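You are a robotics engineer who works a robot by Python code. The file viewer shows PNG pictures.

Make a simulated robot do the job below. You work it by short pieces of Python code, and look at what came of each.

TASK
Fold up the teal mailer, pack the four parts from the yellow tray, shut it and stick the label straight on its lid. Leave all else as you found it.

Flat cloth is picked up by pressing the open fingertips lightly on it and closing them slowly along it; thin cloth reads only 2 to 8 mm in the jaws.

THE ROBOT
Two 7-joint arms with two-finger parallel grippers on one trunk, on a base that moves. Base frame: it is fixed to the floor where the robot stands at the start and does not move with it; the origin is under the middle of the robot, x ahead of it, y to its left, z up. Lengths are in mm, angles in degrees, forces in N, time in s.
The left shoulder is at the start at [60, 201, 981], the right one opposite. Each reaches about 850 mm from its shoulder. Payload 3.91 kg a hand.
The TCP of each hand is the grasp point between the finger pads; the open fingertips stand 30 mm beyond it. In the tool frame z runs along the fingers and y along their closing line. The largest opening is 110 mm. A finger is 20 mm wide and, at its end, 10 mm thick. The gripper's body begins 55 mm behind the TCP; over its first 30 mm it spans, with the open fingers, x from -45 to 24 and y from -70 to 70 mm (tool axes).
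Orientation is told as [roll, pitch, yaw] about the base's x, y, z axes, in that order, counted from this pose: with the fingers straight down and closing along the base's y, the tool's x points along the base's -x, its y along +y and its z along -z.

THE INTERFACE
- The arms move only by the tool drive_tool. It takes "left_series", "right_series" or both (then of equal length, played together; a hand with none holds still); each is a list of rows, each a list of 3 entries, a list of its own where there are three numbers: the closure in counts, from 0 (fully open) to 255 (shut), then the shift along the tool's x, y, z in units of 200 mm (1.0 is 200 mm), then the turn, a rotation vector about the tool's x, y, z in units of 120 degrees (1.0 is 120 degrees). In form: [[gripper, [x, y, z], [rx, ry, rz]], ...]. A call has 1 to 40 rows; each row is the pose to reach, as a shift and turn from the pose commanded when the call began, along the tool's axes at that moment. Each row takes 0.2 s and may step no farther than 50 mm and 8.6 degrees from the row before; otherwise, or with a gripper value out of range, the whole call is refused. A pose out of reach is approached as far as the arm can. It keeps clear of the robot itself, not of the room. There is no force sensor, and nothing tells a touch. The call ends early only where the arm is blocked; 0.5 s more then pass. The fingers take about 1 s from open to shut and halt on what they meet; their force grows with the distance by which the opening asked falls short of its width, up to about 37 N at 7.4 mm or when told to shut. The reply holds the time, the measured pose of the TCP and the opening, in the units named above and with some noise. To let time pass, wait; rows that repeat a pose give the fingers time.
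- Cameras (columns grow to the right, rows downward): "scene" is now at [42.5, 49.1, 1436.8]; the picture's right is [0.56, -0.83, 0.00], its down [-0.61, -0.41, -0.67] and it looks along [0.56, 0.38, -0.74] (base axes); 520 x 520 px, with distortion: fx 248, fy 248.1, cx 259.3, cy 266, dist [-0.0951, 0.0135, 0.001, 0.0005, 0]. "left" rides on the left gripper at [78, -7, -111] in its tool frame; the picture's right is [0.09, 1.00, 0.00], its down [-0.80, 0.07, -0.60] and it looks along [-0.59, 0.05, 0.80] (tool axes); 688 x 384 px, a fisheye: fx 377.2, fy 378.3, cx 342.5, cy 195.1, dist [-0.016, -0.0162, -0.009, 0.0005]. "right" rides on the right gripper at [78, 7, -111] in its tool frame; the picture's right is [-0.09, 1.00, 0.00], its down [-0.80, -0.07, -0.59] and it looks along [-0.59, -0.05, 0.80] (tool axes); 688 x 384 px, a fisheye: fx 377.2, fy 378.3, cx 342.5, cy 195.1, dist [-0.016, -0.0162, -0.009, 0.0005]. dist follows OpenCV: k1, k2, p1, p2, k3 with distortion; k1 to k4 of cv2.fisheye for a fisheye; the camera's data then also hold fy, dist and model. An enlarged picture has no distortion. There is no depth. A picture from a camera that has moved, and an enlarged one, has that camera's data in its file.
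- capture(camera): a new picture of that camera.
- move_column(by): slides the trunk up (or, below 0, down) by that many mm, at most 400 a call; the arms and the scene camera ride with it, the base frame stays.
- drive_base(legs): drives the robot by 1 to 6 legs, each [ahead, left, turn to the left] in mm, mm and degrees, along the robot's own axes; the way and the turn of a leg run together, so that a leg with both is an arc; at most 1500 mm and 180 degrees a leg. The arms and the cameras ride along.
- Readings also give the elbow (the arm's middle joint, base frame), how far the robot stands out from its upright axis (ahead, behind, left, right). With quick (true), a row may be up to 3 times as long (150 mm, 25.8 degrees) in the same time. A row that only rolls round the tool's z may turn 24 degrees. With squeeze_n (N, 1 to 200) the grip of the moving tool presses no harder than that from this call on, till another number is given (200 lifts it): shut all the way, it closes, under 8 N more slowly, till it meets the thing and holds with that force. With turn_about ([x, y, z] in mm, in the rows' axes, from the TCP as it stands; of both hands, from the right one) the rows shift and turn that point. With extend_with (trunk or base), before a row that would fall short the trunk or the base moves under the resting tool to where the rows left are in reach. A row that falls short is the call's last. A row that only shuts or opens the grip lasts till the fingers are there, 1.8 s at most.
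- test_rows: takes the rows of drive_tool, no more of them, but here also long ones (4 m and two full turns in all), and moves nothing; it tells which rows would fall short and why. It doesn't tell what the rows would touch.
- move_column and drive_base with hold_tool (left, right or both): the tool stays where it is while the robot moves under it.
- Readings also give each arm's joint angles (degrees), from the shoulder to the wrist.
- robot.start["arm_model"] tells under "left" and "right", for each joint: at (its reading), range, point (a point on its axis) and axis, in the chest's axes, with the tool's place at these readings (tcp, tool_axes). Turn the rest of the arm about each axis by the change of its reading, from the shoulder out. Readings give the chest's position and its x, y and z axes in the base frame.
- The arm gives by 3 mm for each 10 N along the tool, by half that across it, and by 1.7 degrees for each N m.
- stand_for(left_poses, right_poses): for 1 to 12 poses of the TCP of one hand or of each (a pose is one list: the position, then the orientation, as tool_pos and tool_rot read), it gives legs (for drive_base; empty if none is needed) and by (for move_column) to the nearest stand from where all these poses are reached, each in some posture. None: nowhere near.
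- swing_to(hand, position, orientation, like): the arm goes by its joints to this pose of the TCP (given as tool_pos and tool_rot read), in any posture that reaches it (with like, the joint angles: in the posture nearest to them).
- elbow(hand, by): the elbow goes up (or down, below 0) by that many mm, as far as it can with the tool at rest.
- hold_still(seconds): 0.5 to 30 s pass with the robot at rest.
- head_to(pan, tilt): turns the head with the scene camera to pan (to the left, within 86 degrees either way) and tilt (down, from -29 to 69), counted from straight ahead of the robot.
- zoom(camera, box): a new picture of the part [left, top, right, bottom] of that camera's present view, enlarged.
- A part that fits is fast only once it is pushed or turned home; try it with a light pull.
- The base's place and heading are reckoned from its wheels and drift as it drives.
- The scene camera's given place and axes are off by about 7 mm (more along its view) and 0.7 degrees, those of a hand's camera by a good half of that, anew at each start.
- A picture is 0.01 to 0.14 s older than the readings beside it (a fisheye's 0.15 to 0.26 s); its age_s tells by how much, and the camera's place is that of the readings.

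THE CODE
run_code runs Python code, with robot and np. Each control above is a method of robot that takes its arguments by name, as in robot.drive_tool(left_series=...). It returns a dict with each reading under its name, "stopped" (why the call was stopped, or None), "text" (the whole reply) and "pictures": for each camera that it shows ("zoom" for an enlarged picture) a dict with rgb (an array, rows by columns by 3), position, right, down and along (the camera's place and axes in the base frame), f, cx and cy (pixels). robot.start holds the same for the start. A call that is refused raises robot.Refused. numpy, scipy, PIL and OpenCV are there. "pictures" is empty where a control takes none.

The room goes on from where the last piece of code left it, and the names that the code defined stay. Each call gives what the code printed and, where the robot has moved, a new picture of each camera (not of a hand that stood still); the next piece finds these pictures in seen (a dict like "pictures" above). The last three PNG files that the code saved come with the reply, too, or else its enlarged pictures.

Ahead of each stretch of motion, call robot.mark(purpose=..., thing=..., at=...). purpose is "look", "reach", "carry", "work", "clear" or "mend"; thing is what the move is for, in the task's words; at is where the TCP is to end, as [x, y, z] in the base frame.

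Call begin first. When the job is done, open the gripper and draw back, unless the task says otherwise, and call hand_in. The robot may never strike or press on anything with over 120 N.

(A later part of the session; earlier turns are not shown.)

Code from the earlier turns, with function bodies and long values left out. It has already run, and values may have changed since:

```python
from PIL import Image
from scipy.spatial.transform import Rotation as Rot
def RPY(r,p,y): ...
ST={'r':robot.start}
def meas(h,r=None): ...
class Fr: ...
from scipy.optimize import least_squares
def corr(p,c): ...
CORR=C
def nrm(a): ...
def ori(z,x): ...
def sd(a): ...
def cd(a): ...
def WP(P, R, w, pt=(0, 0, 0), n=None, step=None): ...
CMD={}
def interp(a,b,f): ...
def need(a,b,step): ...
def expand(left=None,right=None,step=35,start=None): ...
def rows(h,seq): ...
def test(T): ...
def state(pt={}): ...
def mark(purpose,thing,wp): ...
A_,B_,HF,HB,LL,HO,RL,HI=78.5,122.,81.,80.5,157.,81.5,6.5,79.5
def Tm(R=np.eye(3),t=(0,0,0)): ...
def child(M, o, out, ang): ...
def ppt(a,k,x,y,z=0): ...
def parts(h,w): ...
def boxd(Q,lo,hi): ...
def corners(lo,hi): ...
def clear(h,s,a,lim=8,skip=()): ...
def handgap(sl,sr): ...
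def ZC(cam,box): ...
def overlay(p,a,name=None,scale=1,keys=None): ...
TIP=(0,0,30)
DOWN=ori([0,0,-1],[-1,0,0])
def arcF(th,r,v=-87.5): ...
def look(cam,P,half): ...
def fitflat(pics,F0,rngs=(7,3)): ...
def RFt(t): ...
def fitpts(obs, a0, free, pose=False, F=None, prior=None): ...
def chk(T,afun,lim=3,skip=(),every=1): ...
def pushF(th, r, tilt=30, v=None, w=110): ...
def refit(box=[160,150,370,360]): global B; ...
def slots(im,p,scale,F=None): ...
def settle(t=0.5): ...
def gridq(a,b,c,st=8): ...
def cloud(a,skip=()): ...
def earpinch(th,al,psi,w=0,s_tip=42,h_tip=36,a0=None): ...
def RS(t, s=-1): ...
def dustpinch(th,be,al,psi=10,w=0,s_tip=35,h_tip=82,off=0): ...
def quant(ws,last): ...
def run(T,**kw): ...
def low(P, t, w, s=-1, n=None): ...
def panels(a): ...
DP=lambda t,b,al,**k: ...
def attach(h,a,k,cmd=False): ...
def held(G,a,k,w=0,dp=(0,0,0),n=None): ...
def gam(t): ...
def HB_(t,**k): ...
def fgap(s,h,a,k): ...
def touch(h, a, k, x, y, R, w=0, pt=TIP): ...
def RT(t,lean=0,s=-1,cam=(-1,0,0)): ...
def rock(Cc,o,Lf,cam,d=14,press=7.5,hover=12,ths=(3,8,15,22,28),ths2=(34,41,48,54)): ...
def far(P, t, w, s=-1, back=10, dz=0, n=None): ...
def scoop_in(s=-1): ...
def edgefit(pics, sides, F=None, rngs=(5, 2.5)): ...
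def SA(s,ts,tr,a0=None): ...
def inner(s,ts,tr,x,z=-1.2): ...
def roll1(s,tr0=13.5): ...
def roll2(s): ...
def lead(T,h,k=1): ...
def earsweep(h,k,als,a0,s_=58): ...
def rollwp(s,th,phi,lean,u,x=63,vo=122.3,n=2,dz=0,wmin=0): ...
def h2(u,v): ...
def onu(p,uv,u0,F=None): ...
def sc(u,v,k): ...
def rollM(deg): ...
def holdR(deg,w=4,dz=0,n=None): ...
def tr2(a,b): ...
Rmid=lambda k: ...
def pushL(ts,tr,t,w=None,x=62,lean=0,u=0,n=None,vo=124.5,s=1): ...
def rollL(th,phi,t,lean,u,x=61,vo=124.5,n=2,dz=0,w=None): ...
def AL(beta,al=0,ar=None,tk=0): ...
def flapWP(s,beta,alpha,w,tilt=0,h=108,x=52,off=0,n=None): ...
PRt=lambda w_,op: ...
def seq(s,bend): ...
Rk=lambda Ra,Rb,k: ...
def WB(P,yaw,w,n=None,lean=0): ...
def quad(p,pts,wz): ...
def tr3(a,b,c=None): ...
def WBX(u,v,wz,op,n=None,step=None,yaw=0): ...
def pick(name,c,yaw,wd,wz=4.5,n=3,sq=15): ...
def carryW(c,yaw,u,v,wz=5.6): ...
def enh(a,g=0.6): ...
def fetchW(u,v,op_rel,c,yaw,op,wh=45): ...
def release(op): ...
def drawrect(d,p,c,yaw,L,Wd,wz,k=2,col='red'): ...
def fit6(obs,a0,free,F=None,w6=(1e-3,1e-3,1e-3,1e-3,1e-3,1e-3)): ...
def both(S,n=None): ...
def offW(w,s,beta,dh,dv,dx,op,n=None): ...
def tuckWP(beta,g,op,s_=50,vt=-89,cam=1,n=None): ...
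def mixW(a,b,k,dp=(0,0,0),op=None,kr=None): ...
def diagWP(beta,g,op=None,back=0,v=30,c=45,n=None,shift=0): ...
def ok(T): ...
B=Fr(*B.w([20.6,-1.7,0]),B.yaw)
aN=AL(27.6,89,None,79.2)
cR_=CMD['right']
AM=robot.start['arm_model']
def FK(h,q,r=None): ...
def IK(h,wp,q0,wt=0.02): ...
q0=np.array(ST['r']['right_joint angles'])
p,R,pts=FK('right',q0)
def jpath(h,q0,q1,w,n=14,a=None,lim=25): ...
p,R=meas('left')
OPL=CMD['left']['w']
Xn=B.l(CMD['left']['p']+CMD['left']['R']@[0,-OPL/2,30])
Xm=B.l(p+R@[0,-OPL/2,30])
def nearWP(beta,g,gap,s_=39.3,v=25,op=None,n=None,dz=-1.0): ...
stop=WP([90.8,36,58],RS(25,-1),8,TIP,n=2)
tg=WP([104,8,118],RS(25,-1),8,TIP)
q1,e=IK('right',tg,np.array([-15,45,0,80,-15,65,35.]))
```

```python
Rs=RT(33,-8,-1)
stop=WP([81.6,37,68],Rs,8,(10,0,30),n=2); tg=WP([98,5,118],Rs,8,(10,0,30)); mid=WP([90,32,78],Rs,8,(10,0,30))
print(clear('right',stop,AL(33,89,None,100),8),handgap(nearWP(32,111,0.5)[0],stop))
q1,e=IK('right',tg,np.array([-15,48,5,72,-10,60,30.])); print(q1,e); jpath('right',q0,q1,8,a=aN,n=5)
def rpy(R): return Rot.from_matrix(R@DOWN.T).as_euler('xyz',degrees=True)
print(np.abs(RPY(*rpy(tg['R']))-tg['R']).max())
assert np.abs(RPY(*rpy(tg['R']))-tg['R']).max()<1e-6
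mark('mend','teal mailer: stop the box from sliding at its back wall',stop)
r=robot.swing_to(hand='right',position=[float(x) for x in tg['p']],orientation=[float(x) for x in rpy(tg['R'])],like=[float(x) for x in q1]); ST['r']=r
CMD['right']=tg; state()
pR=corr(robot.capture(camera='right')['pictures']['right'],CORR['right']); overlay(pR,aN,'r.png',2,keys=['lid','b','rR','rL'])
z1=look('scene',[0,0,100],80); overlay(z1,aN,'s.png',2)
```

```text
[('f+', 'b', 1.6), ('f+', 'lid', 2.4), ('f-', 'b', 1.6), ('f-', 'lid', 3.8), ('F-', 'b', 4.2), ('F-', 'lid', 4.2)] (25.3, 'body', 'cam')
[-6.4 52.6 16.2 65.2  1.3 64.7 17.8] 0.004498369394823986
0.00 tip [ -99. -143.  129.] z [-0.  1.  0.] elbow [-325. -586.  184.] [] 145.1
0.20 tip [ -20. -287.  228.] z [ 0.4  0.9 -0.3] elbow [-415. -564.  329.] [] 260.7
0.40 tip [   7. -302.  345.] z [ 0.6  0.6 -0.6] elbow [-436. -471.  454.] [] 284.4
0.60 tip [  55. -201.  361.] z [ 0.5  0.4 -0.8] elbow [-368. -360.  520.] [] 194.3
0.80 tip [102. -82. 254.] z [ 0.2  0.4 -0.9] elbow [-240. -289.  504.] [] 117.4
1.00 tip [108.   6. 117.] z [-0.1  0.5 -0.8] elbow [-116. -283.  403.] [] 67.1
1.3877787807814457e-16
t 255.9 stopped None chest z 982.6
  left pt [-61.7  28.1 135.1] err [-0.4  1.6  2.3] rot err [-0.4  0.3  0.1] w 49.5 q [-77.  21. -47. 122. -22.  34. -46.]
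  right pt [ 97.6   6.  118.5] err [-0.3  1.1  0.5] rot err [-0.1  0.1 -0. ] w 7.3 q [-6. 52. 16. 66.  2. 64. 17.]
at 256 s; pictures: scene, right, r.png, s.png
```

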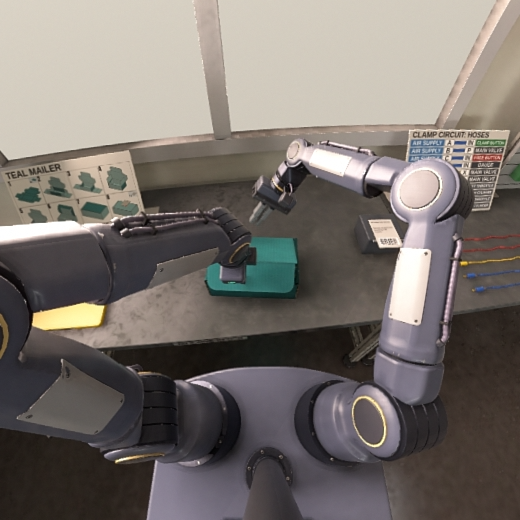

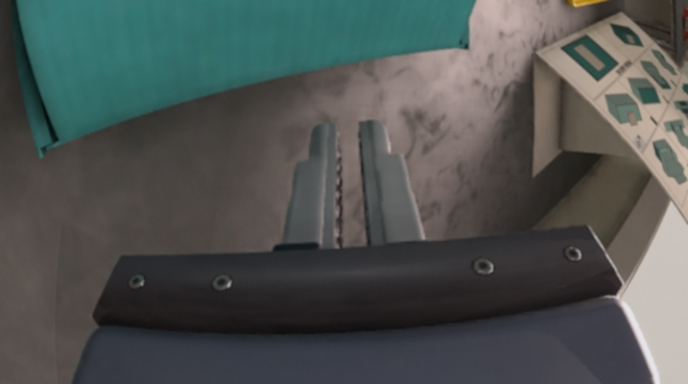

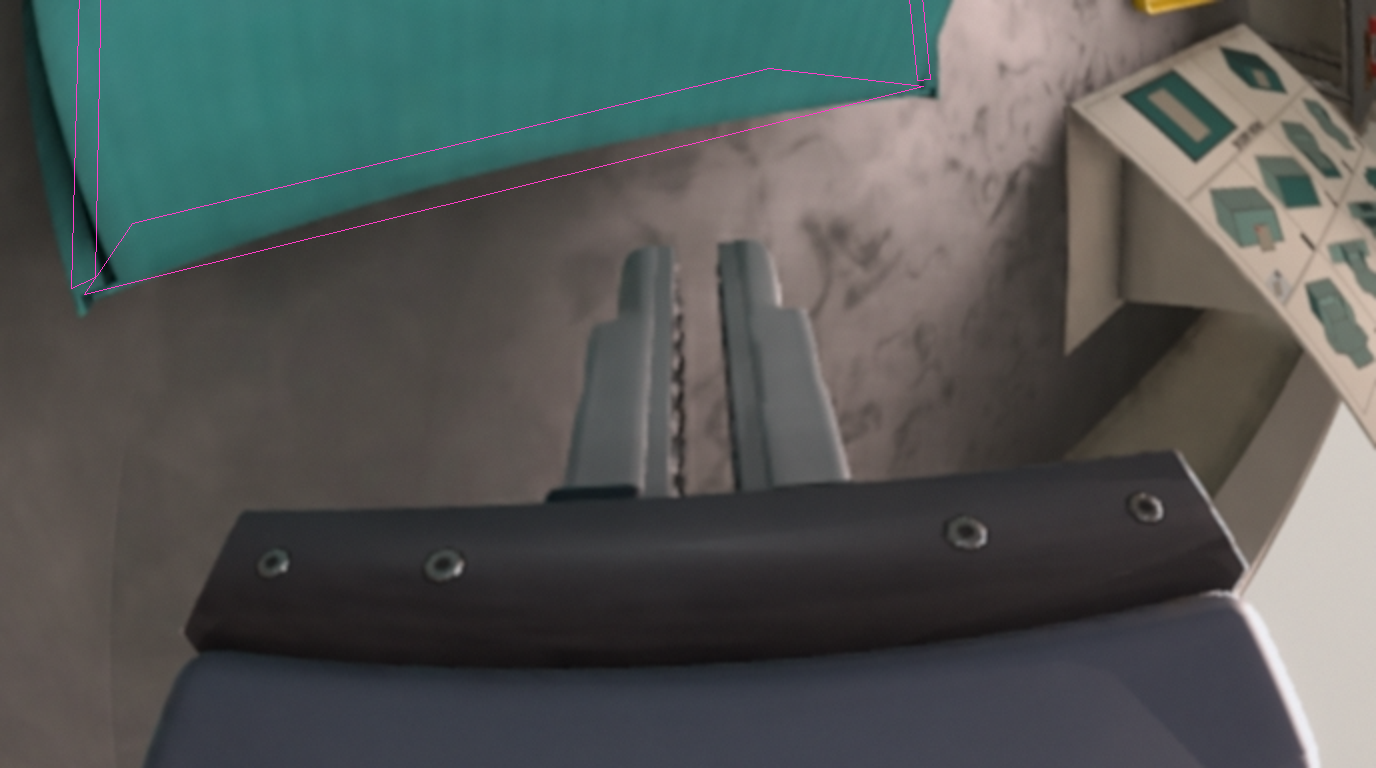

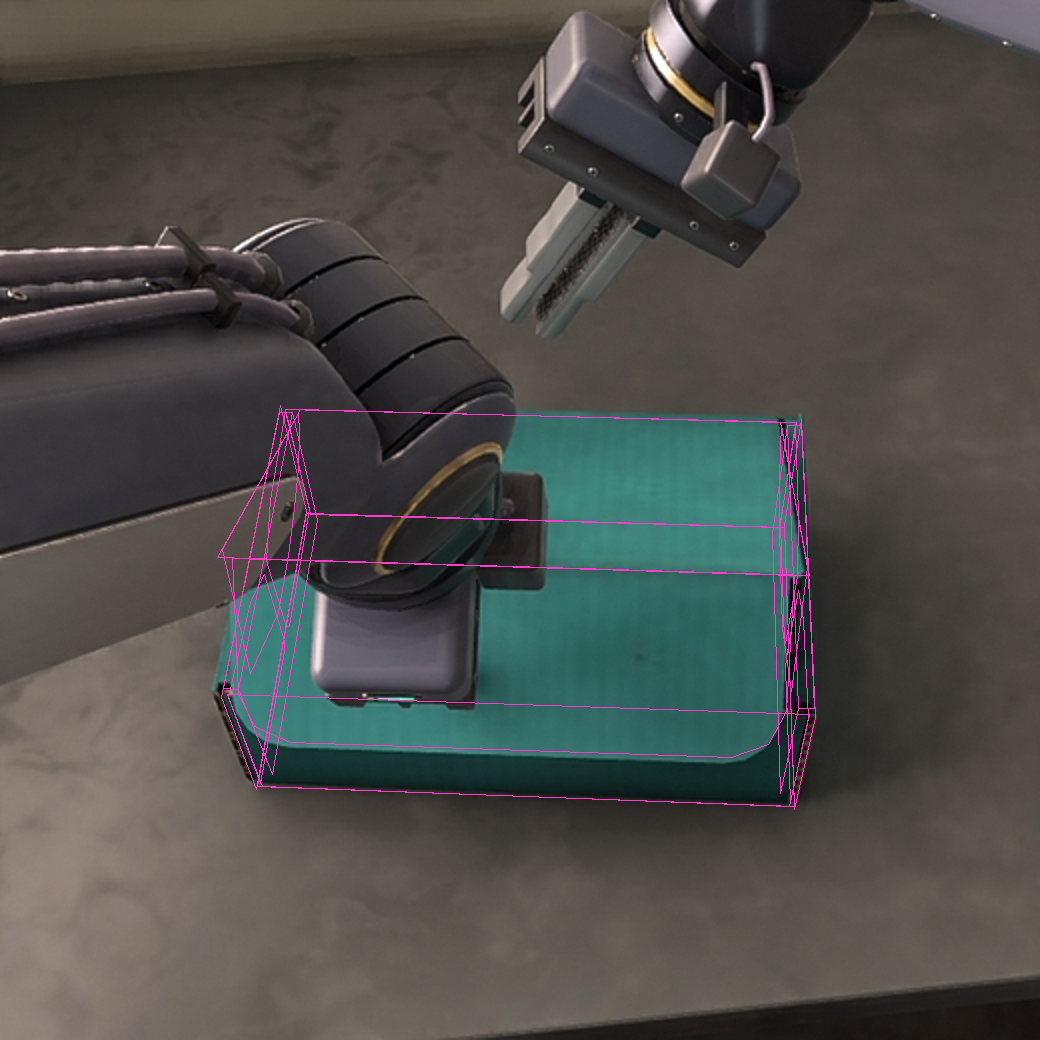

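```python
obs=[(z1,h2(224,691),'f',(HF+1,-120.4,-2)),(z1,h2(808,711),'f',(HF+1,120.4,-2)),(z1,h2(254,783),'f',(-1,-121,-3.5)),(z1,h2(794,802),'f',(-1,121,-3.5)),
(z1,h2(804,578),'lid',(157,-112.5,0)),(z1,h2(801,415),'oR',(HO,80,0)),(z1,h2(295,747),'tuck',(75,87,-1.2)),(z1,h2(735,763),'tuck',(75,-87,-1.2)),(pR,h2(82,317),'oR',(HO,81,0)),(pR,h2(936,97),'oL',(HO,-81,0))]
a8,x8=fit6(obs,aN,['lid','tuck'],w6=(1e-3,1e-3,1,3,3,1e-3))
p,R=meas('left'); Xm=B.l(p+R@[0,-OPL/2,30]); qn=(np.linalg.inv(panels(a8)['tuck'][0])@np.r_[Xm,1])[:3]; print(qn)
```

```text
t,r [2.2 0.6 1.3 0.1 0.  0.1] {'lid': 64.1, 'tuck': 77.3} res [ 0.1  0.2  1.2  0.1  1.7  2.7 -1.2  2.8  1.5  0.5 -0.5 -0.7 -1.9 -0.1 -1.6 -0.3  0.3  0.9 -0.4  1.1]
[35.7 27.8 -2.2]
at 256 s; pictures: none, as the robot has not moved
```

```python
B=Fr(*B.w([2.0,0.6,0]),B.yaw)
stop=WP([80.3,37,68],Rs,8,(10,0,30),n=2); mid=WP([88,32,78],Rs,8,(10,0,30),n=2)
SP=[(26.5,86,3),(30,93,3),(32.5,99,3)]
Wl=[nearWP(b_,g_,gap,s_=36,v=26.5,n=2,dz=-0.5)[0] for b_,g_,gap in SP]
for w_ in Wl: print(B.l(w_['p']+w_['R']@w_['pt']),handgap(w_,stop))
print(ok(expand(left=Wl)),ok(expand(right=[mid,stop])))
mark('mend','teal mailer: stop the box from sliding at its back wall',stop)
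run(expand(right=[mid,stop]))
mark('work','teal mailer: tuck the flap inside the front wall',Wl[-1])
run(expand(left=Wl)); state()
aG=AL(32.5,89,None,99)
z1=look('scene',[0,0,100],80); overlay(z1,aG,'s.png',2)
z2=look('scene',[-70,-90,100],35); overlay(z2,aG,'s2.png',2,keys=['tuck','f'])
pL=corr(robot.capture(camera='left')['pictures']['left'],CORR['left']); overlay(pL,aG,'l.png',2,keys=['lid','tuck','f'])
```

```text
[-81.1  26.5 120.9] (52.6, 'rail', 'cam')
[-74.6  26.5 128.2] (44.0, 'F+', 'cam')
[-69.1  26.5 133.1] (36.2, 'body', 'cam')
test: 6 rows; every row is in reach
test: 4 rows; every row is in reach
True True
t 258.9 stopped None chest z 982.6
  left pt [-71.7  27.1 135.8] err [-2.4  0.8  2.6] rot err [-0.2  0.3 -0. ] w 49.7 q [-69.  23. -42. 115. -16.  41. -55.]
  right pt [80.9 37.7 67.8] err [ 0.5  0.8 -0.1] rot err [-0.3 -0.3 -0.1] w 7.3 q [-8. 56. 15. 70.  2. 55. 18.]
at 259 s; pictures: scene, right, left, s.png, s2.png, l.png
```

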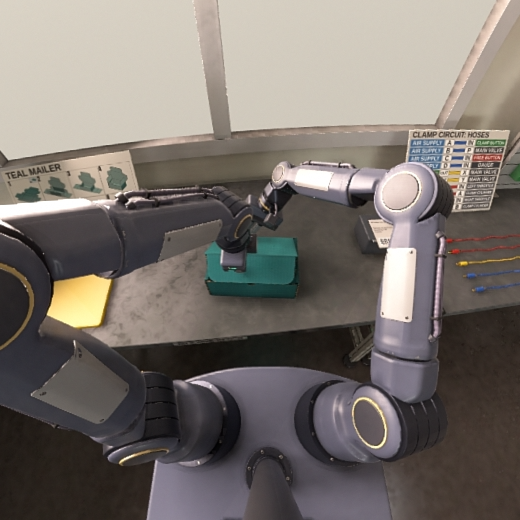

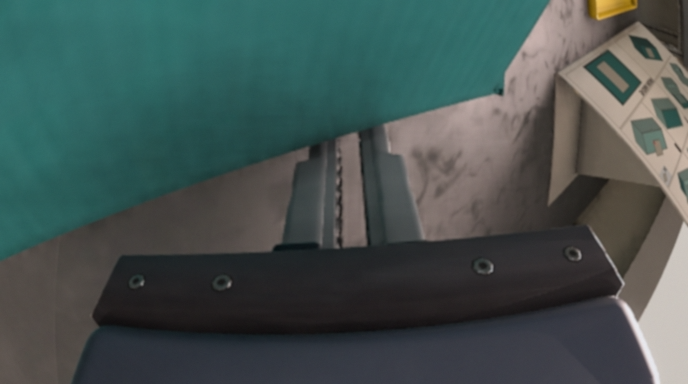

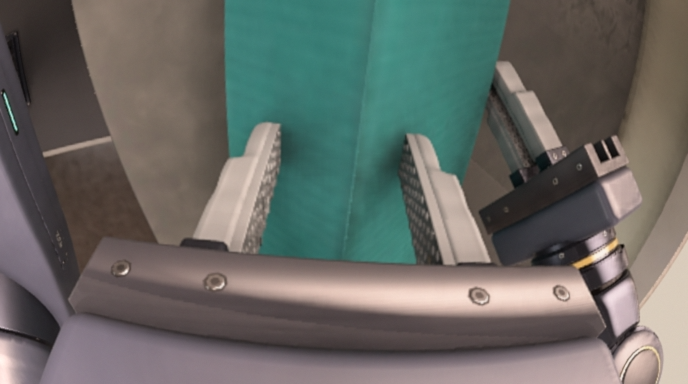

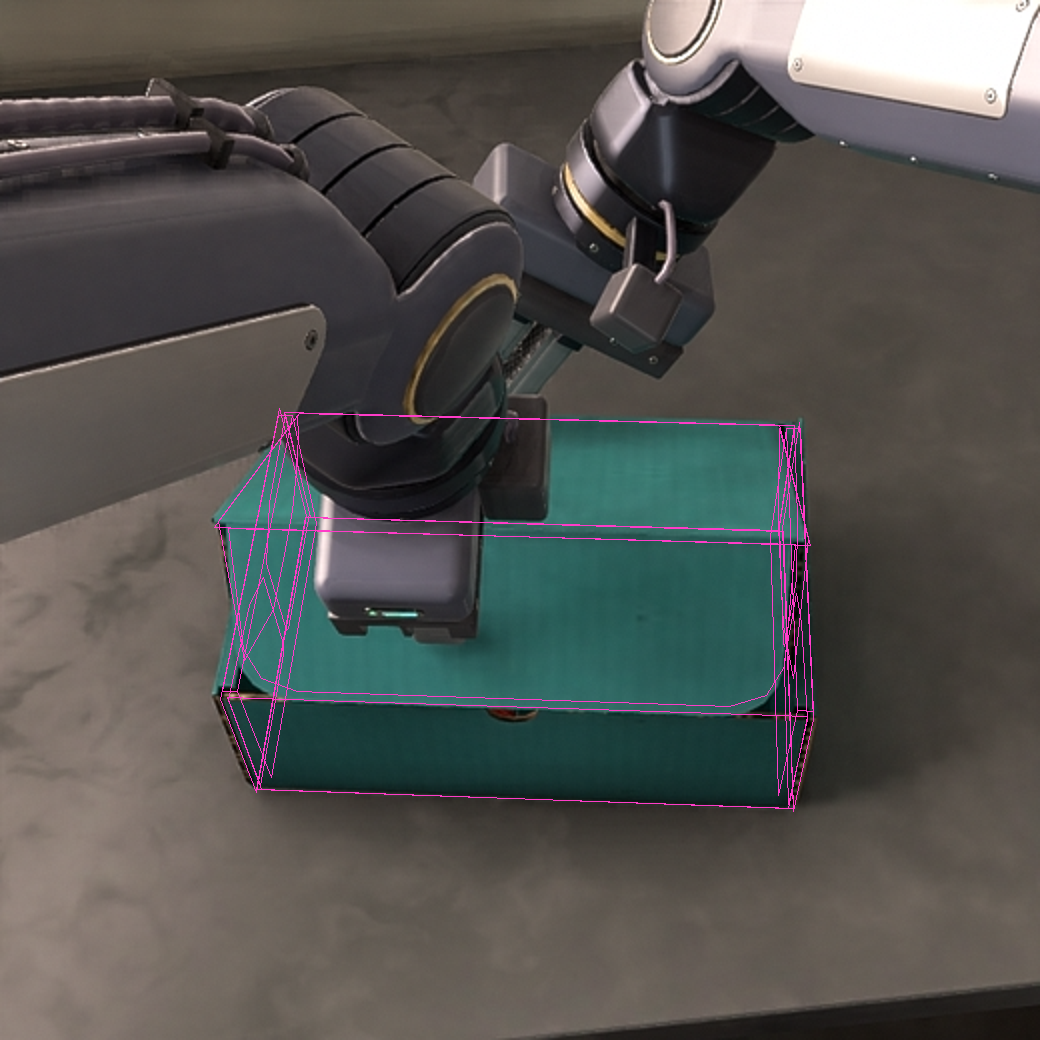

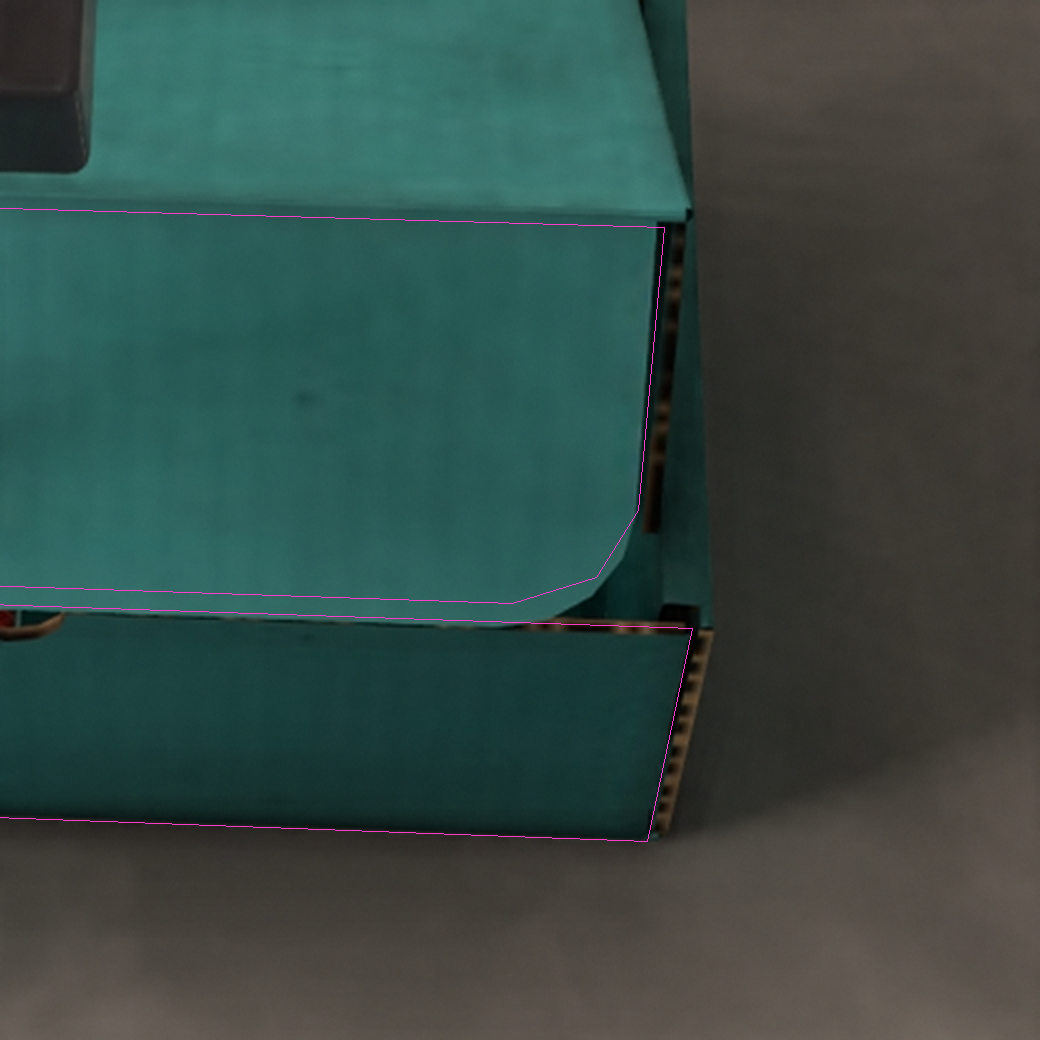

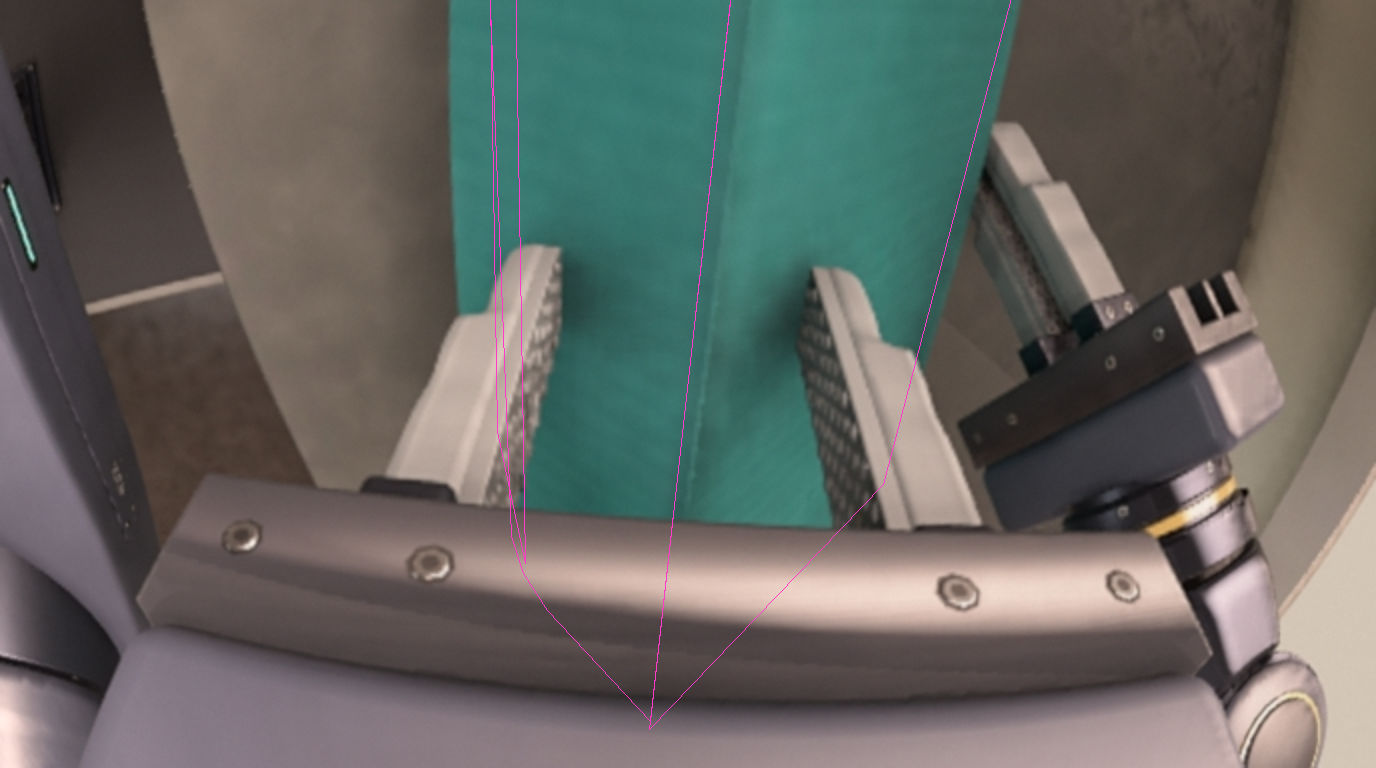

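```python
def nw(b_,g_,gap,du=4.6,dw=-2.3,n=2):
    w_=nearWP(b_,g_,gap,s_=36,v=26.5,n=n,dz=0)[0]; return dict(w_,p=w_['p']+B.R@[du,0,dw])
Wl=[nw(33,103,3),nw(32,111,1.5)]
for w_ in Wl: print(B.l(w_['p']+w_['R']@w_['pt']),handgap(w_,stop))
run(expand(left=Wl)); state()
aG=dict(AL(32,89,None,111),M=Tm(t=(2,0,0)))
z1=look('scene',[0,0,100],80); overlay(z1,aG,'s.png',2)
z2=look('scene',[-70,-90,100],35); overlay(z2,aG,'s2.png',2,keys=['tuck','f'])
pL=corr(robot.capture(camera='left')['pictures']['left'],CORR['left']); overlay(pL,aG,'l.png',2,keys=['lid','tuck','f'])
```

```text
[-61.7  26.5 131.6] (29.0, 'body', 'cam')
[-57.8  26.5 127.6] (20.6, 'body', 'cam')
t 260.2 stopped None chest z 982.6
  left pt [-59.5  28.1 131. ] err [-1.6  1.6  3.3] rot err [-0.2  0.2 -0.2] w 50.2 q [-61.  26. -38. 110. -10.  46. -62.]
  right pt [81.1 37.6 67.8] err [ 0.7  0.7 -0.1] rot err [-0.3 -0.3 -0.1] w 7.3 q [-8. 56. 15. 70.  2. 55. 18.]
at 260 s; pictures: scene, left, s.png, s2.png, l.png
```

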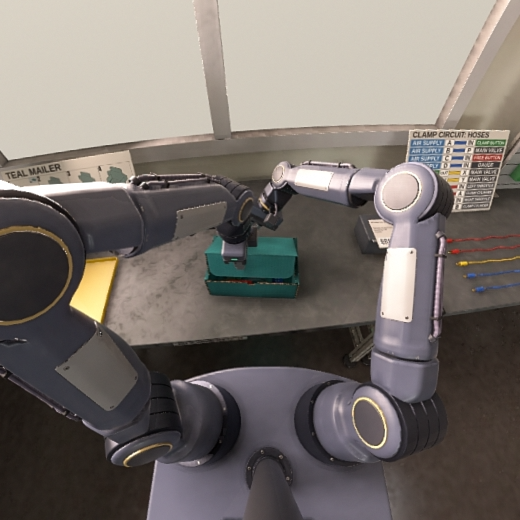

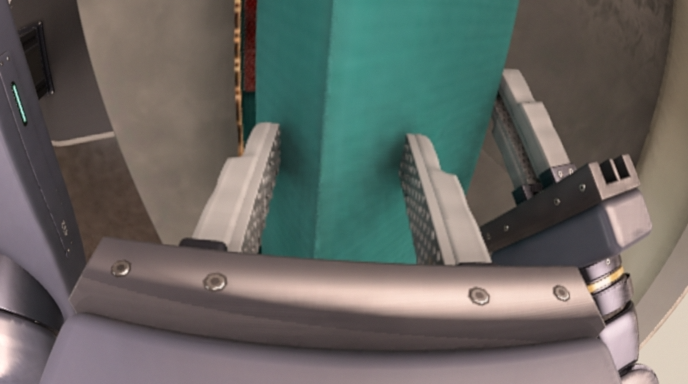

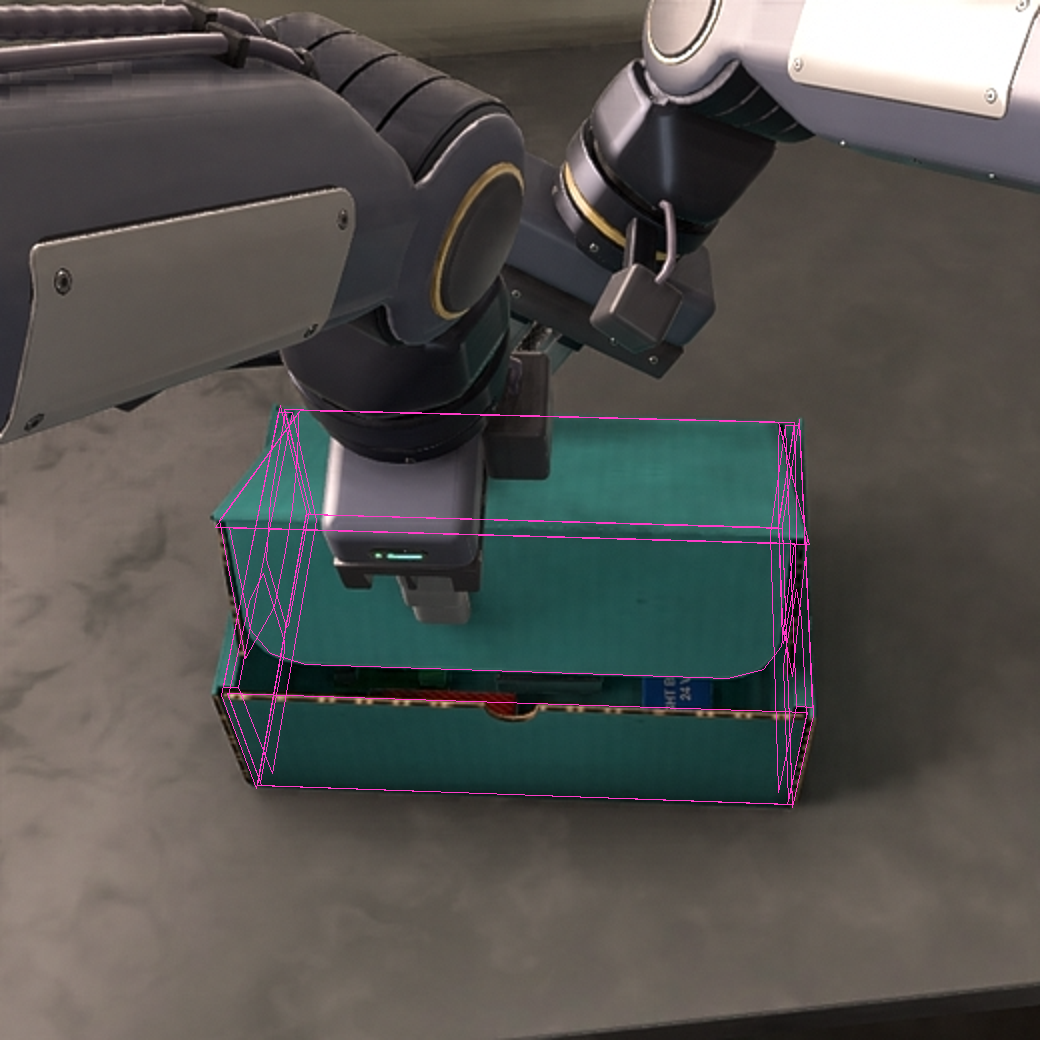

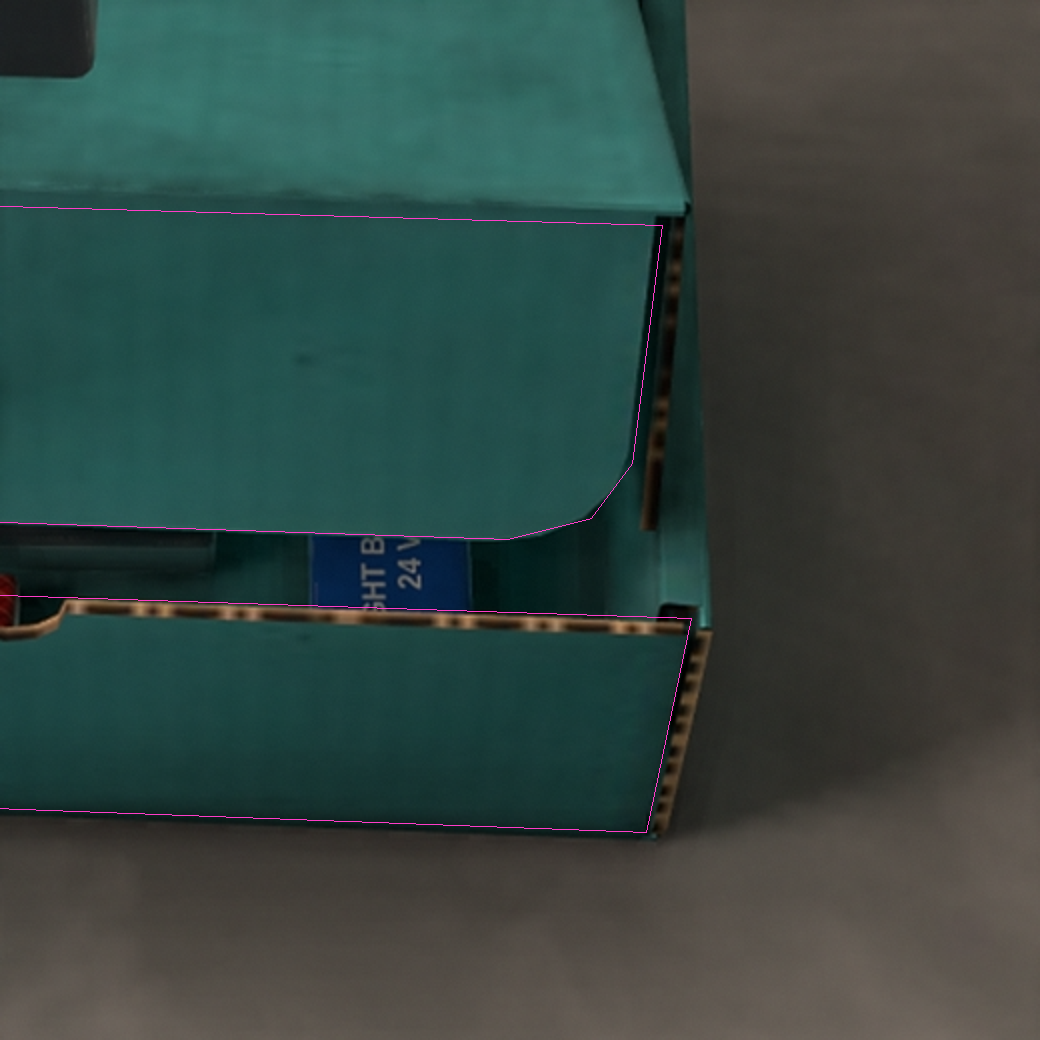

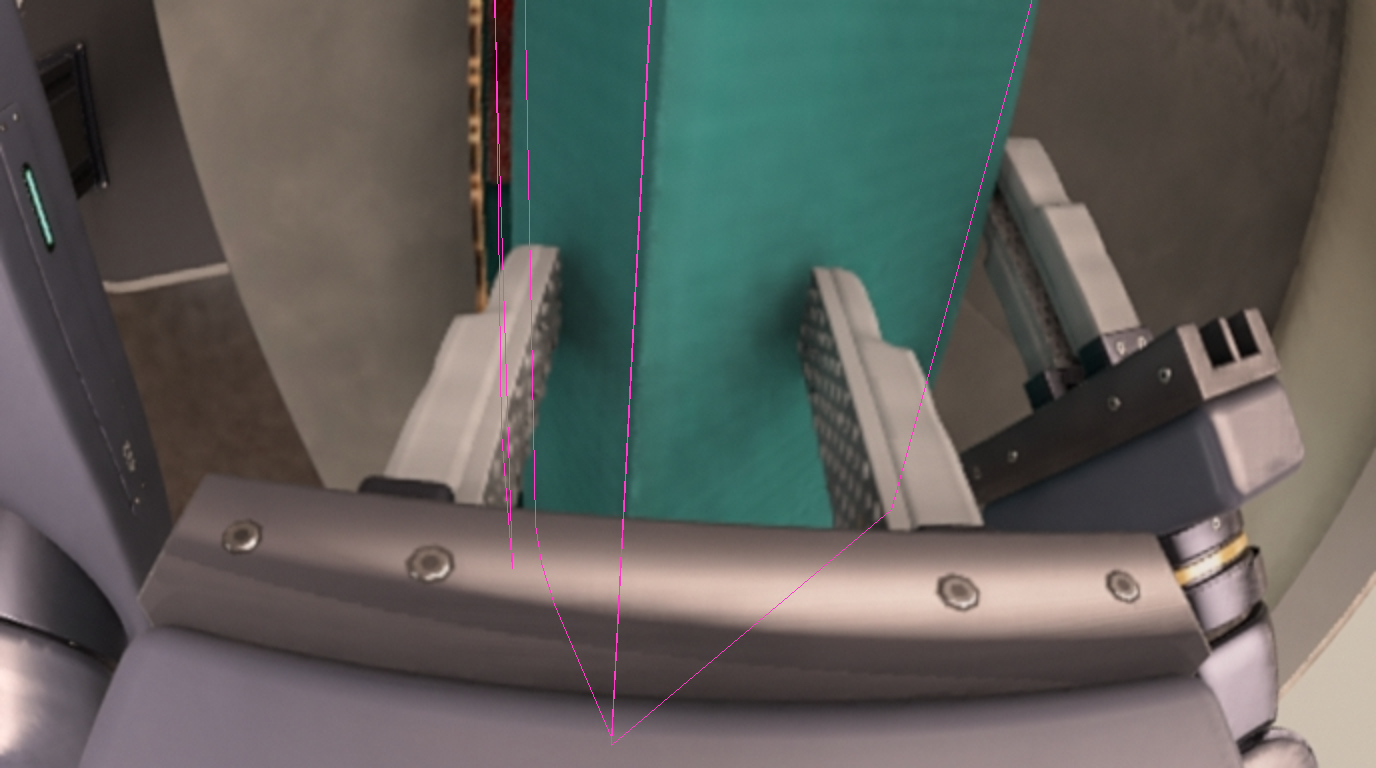

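```python
Wl=[nw(27,111,0.3,n=2),nw(21,109,0.3,n=2)]
mark('work','teal mailer: tuck the flap inside the front wall',Wl[-1])
run(expand(left=Wl)); state()
aG=dict(AL(21.5,89,None,107),M=Tm(t=(2,0,0)))
z1=look('scene',[0,0,100],80); overlay(z1,aG,'s.png',2)
z2=look('scene',[-70,-90,100],35); Image.fromarray(z2['rgb']).resize((1040,1040),Image.BICUBIC).save('s2.png')
```

```text
t 261.5 stopped None chest z 982.5
  left pt [-65.3  27.8 103.5] err [0.2 1.3 3.6] rot err [-0.1 -0.2 -0.3] w 50.7 q [-70.  26. -45. 121. -19.  28. -50.]
  right pt [80.8 37.8 67.8] err [ 0.4  0.8 -0.1] rot err [-0.1 -0.1 -0.1] w 7.3 q [-8. 56. 15. 70.  2. 55. 18.]
at 261 s; pictures: scene, left, s.png, s2.png
```

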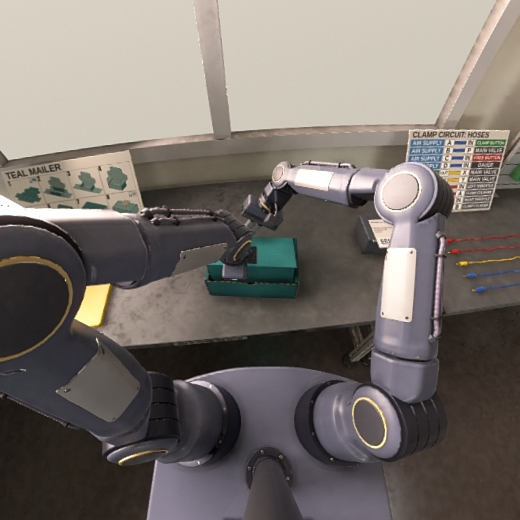

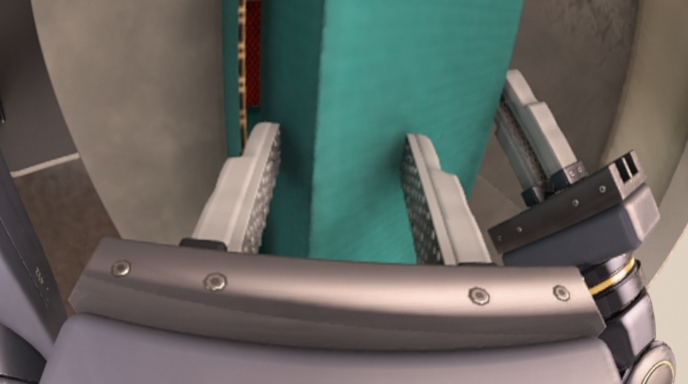

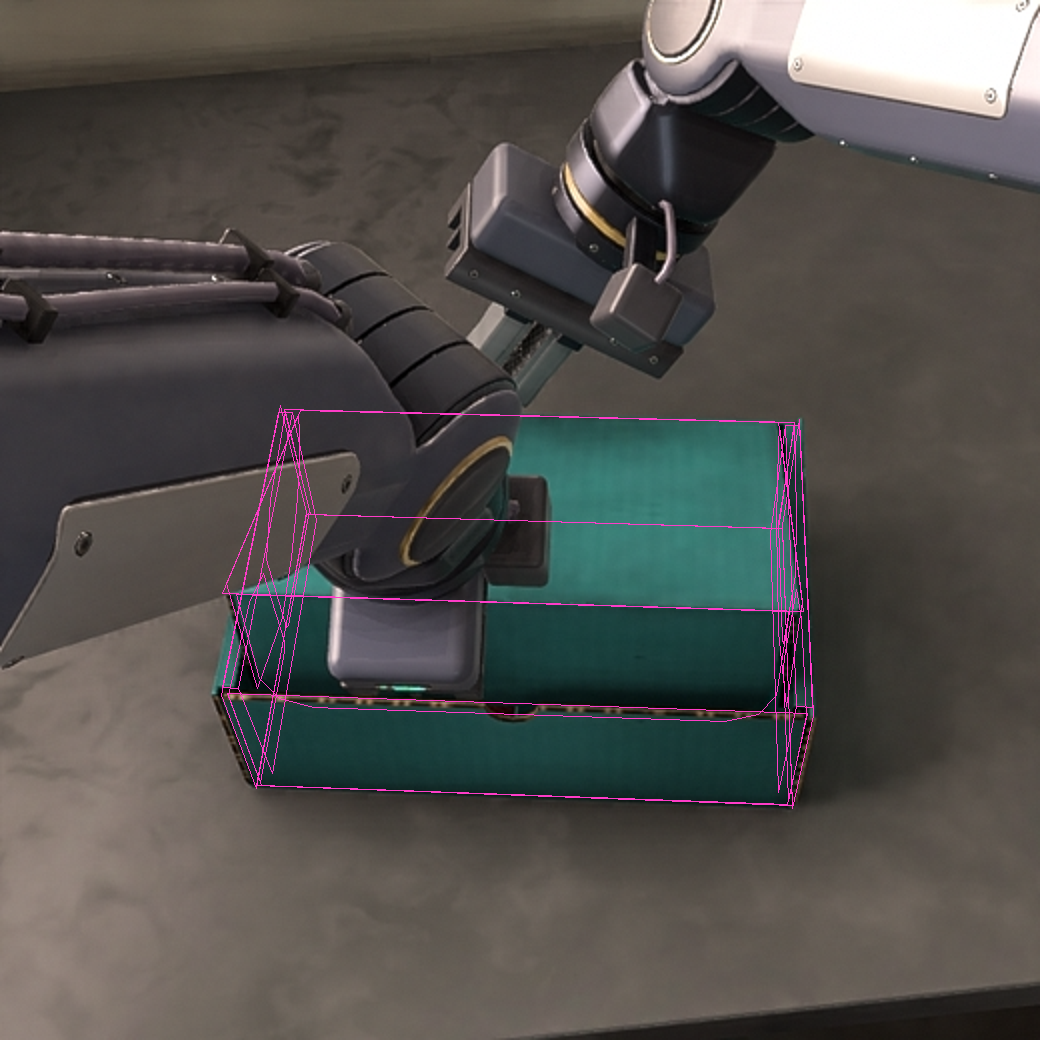

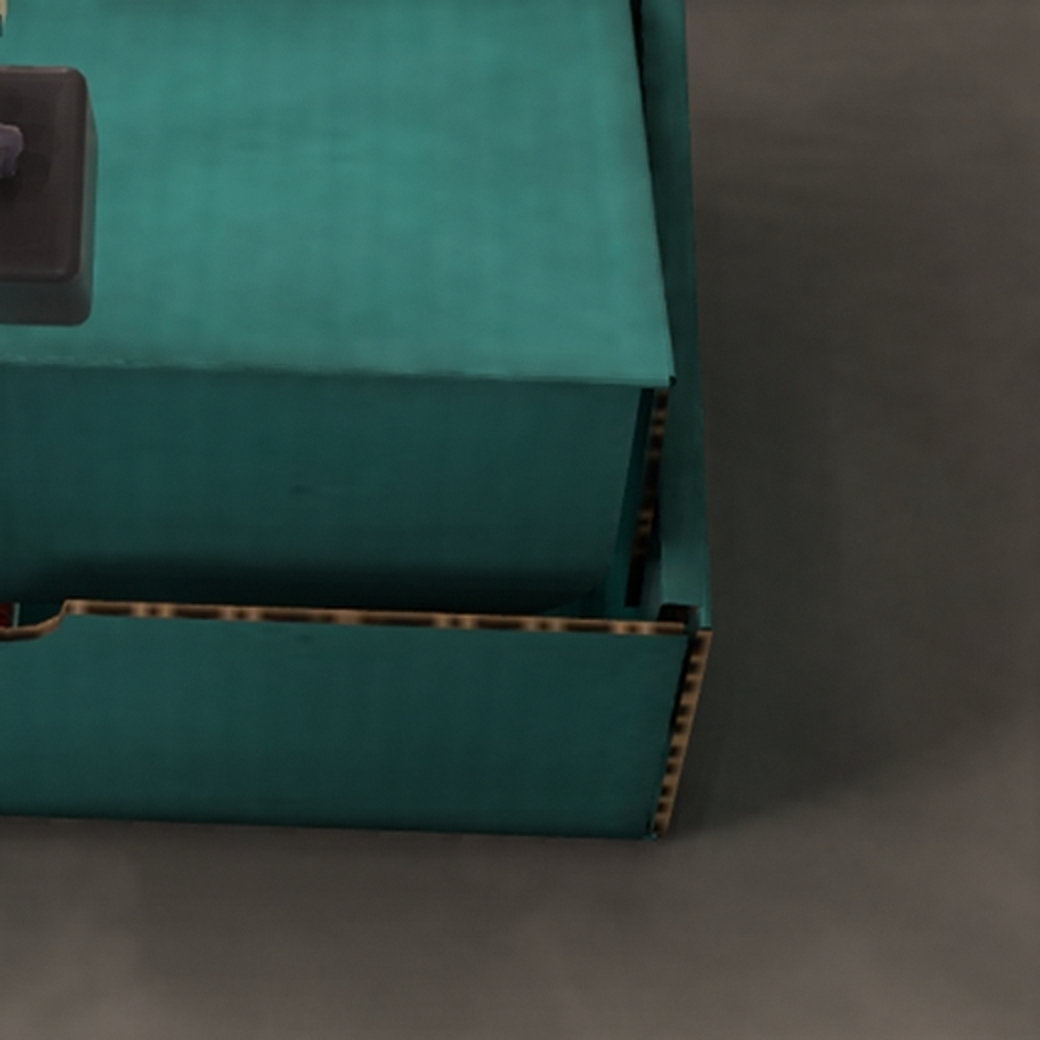

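```python
B=Fr(*B.w([1.5,0,0]),B.yaw)
c=CMD['left']; Xf=B.l(c['p']+c['R']@[0,OPL/2,30]); q=(np.linalg.inv(panels(AL(21.5,90))['lid'][0])@np.r_[Xf,1])[:3]; print(Xf,q)
def farWP(beta,lam,op,pen,h=q[0],v=26.5,n=2):
    X=(panels(AL(beta,90))['lid'][0]@[h,v,-1.25,1])[:3]-[0,0,pen]
    return WP(X,ori([sd(lam),0,-cd(lam)],[0,1,0]),op,(0,op/2,30),n=n)
Wl=[farWP(20.5,26,66,3),farWP(16,22,80,3),farWP(8,18,80,3),farWP(0,15,80,3),farWP(0,15,80,7)]
T=lead(expand(left=Wl),'left',1); ok(T)
for w_,b_,g_ in zip(Wl,(20.5,16,8,0),(102,99,95,90)): print(clear('left',w_,AL(b_,89,None,g_),6,skip=('lid',)))
mark('work','teal mailer: press the lid shut',Wl[-1])
run(T); settle(); state()
aS=AL(0,89,None,90)
z1=look('scene',[0,0,80],70); overlay(z1,aS,'s.png',2,keys=['lid','f'])
z2=look('scene',[-70,-90,80],30); Image.fromarray(z2['rgb']).resize((1040,1040),Image.BICUBIC).save('s2.png')
```

```text
[-21.7  26.5 119.6] [107.   26.5   1.7]
test: 10 rows; every row is in reach
[('f-', 'f', 5.0), ('f-', 'tuck', 3.5)]
[]
[]
[]
t 264.3 stopped None chest z 983.0
  left pt [-28.8  27.5  86.7] err [-0.9  1.   8.8] rot err [-0.3 -2.1  0.2] w 80.1 q [-63.  30. -38. 122. -14.  28. -54.]
  right pt [77.9 37.2 67.8] err [-1.   0.2 -0.1] rot err [-0.2 -0.  -0.1] w 7.3 q [-8. 56. 15. 70.  2. 56. 18.]
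at 264 s; pictures: scene, left, s.png, s2.png
```

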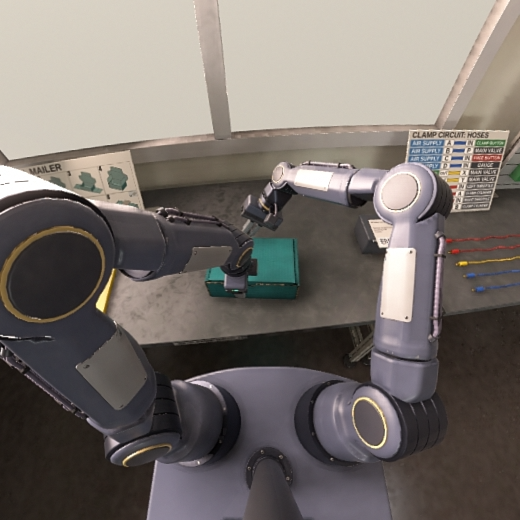

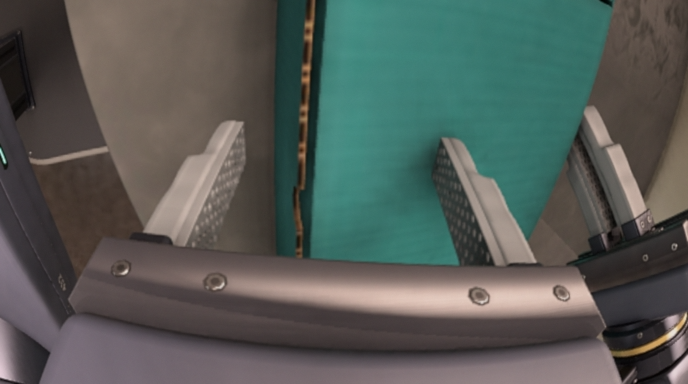

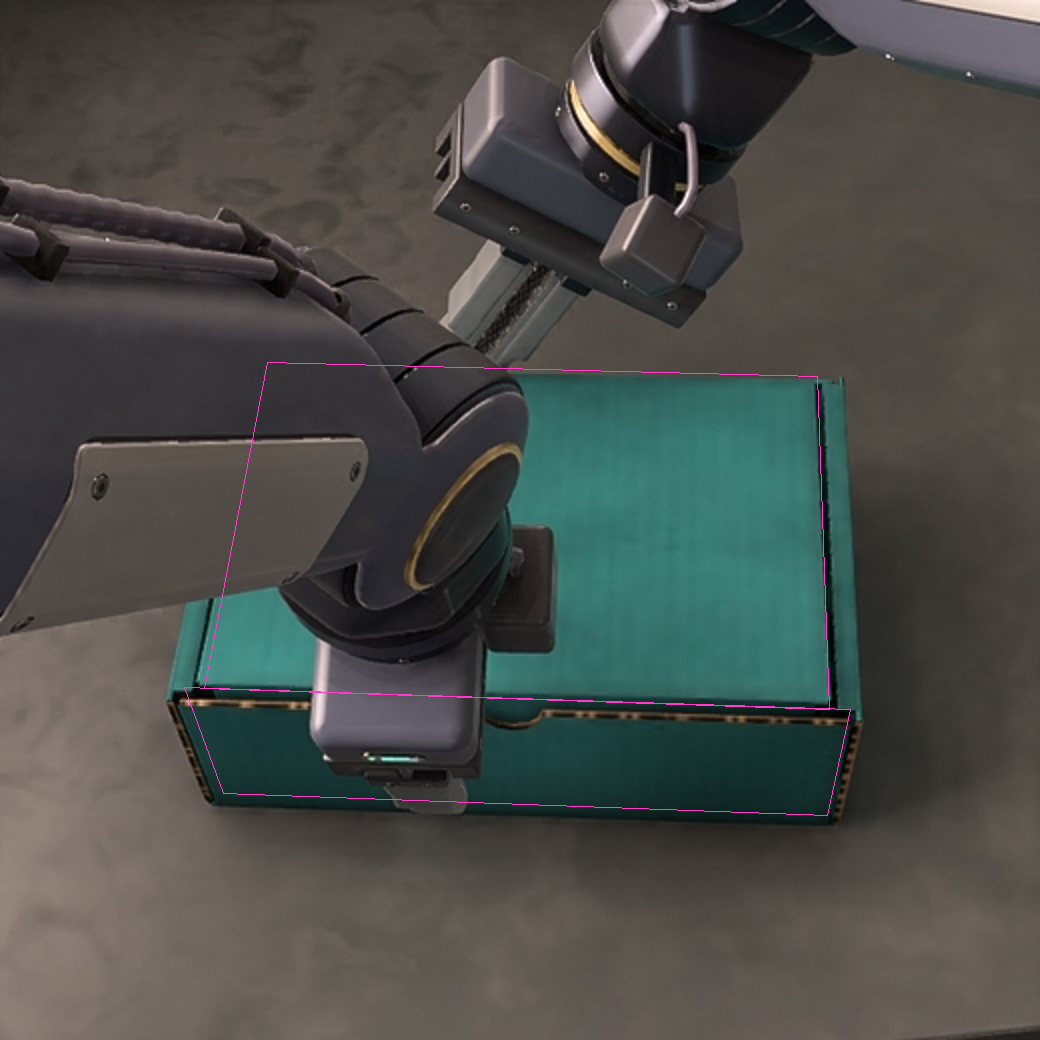

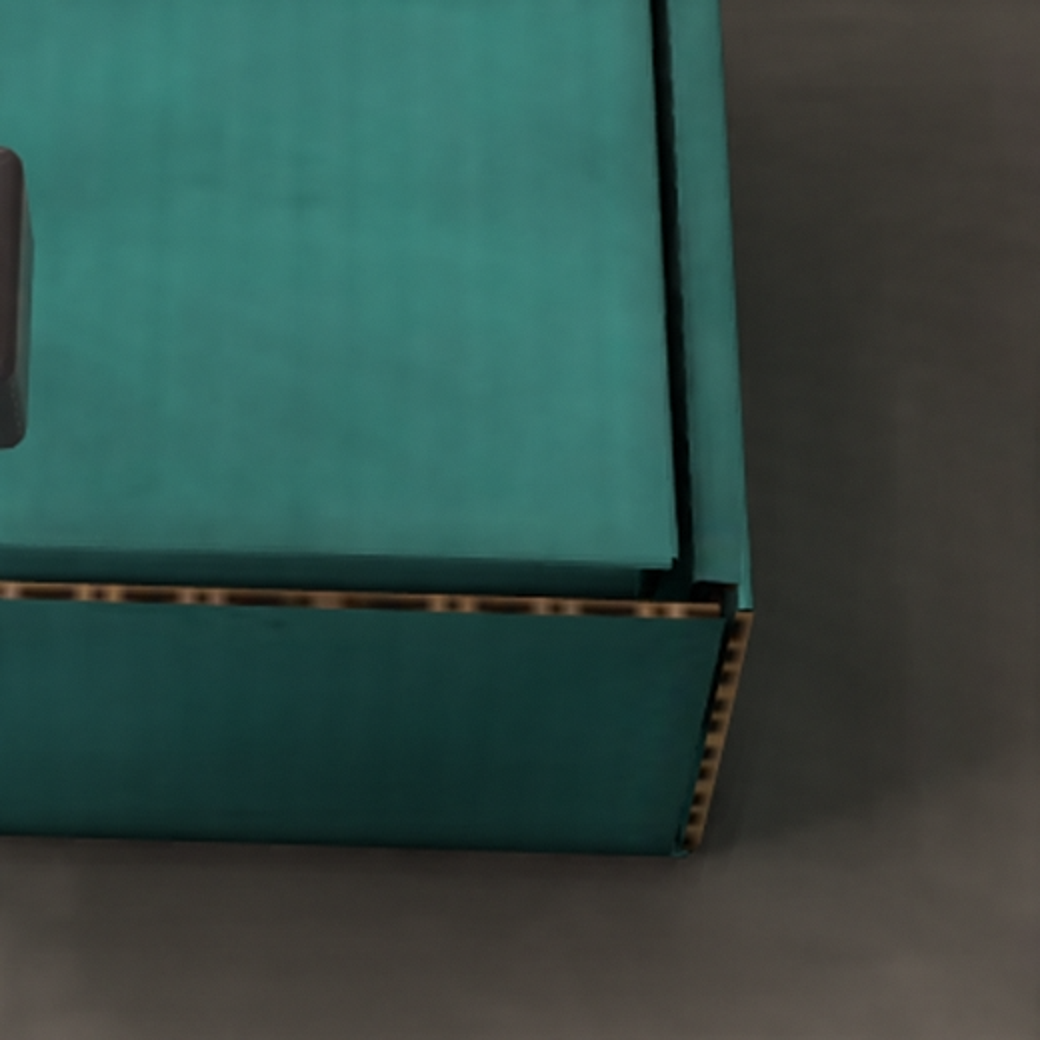

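```python
za=ZC('left',[250,100,370,270]); Image.fromarray(za['rgb']).resize((1032,1032),Image.BICUBIC).save('a.png')
zb=look('scene',[-70,105,80],30); Image.fromarray(zb['rgb']).resize((1040,1040),Image.BICUBIC).save('b.png')
zc=ZC('right',[0,0,688,260]); Image.fromarray(zc['rgb']).resize((1032,1032),Image.BICUBIC).save('c.png')
print(B.l(za['position']),B.l(zb['position']),B.l(zc['position']))
```

```text
[-114.5  101.1  205. ] [-412.6  -46.5  638.6] [ 28.8 -38.7 192.1]
at 264 s; pictures: a.png, b.png, c.png
```

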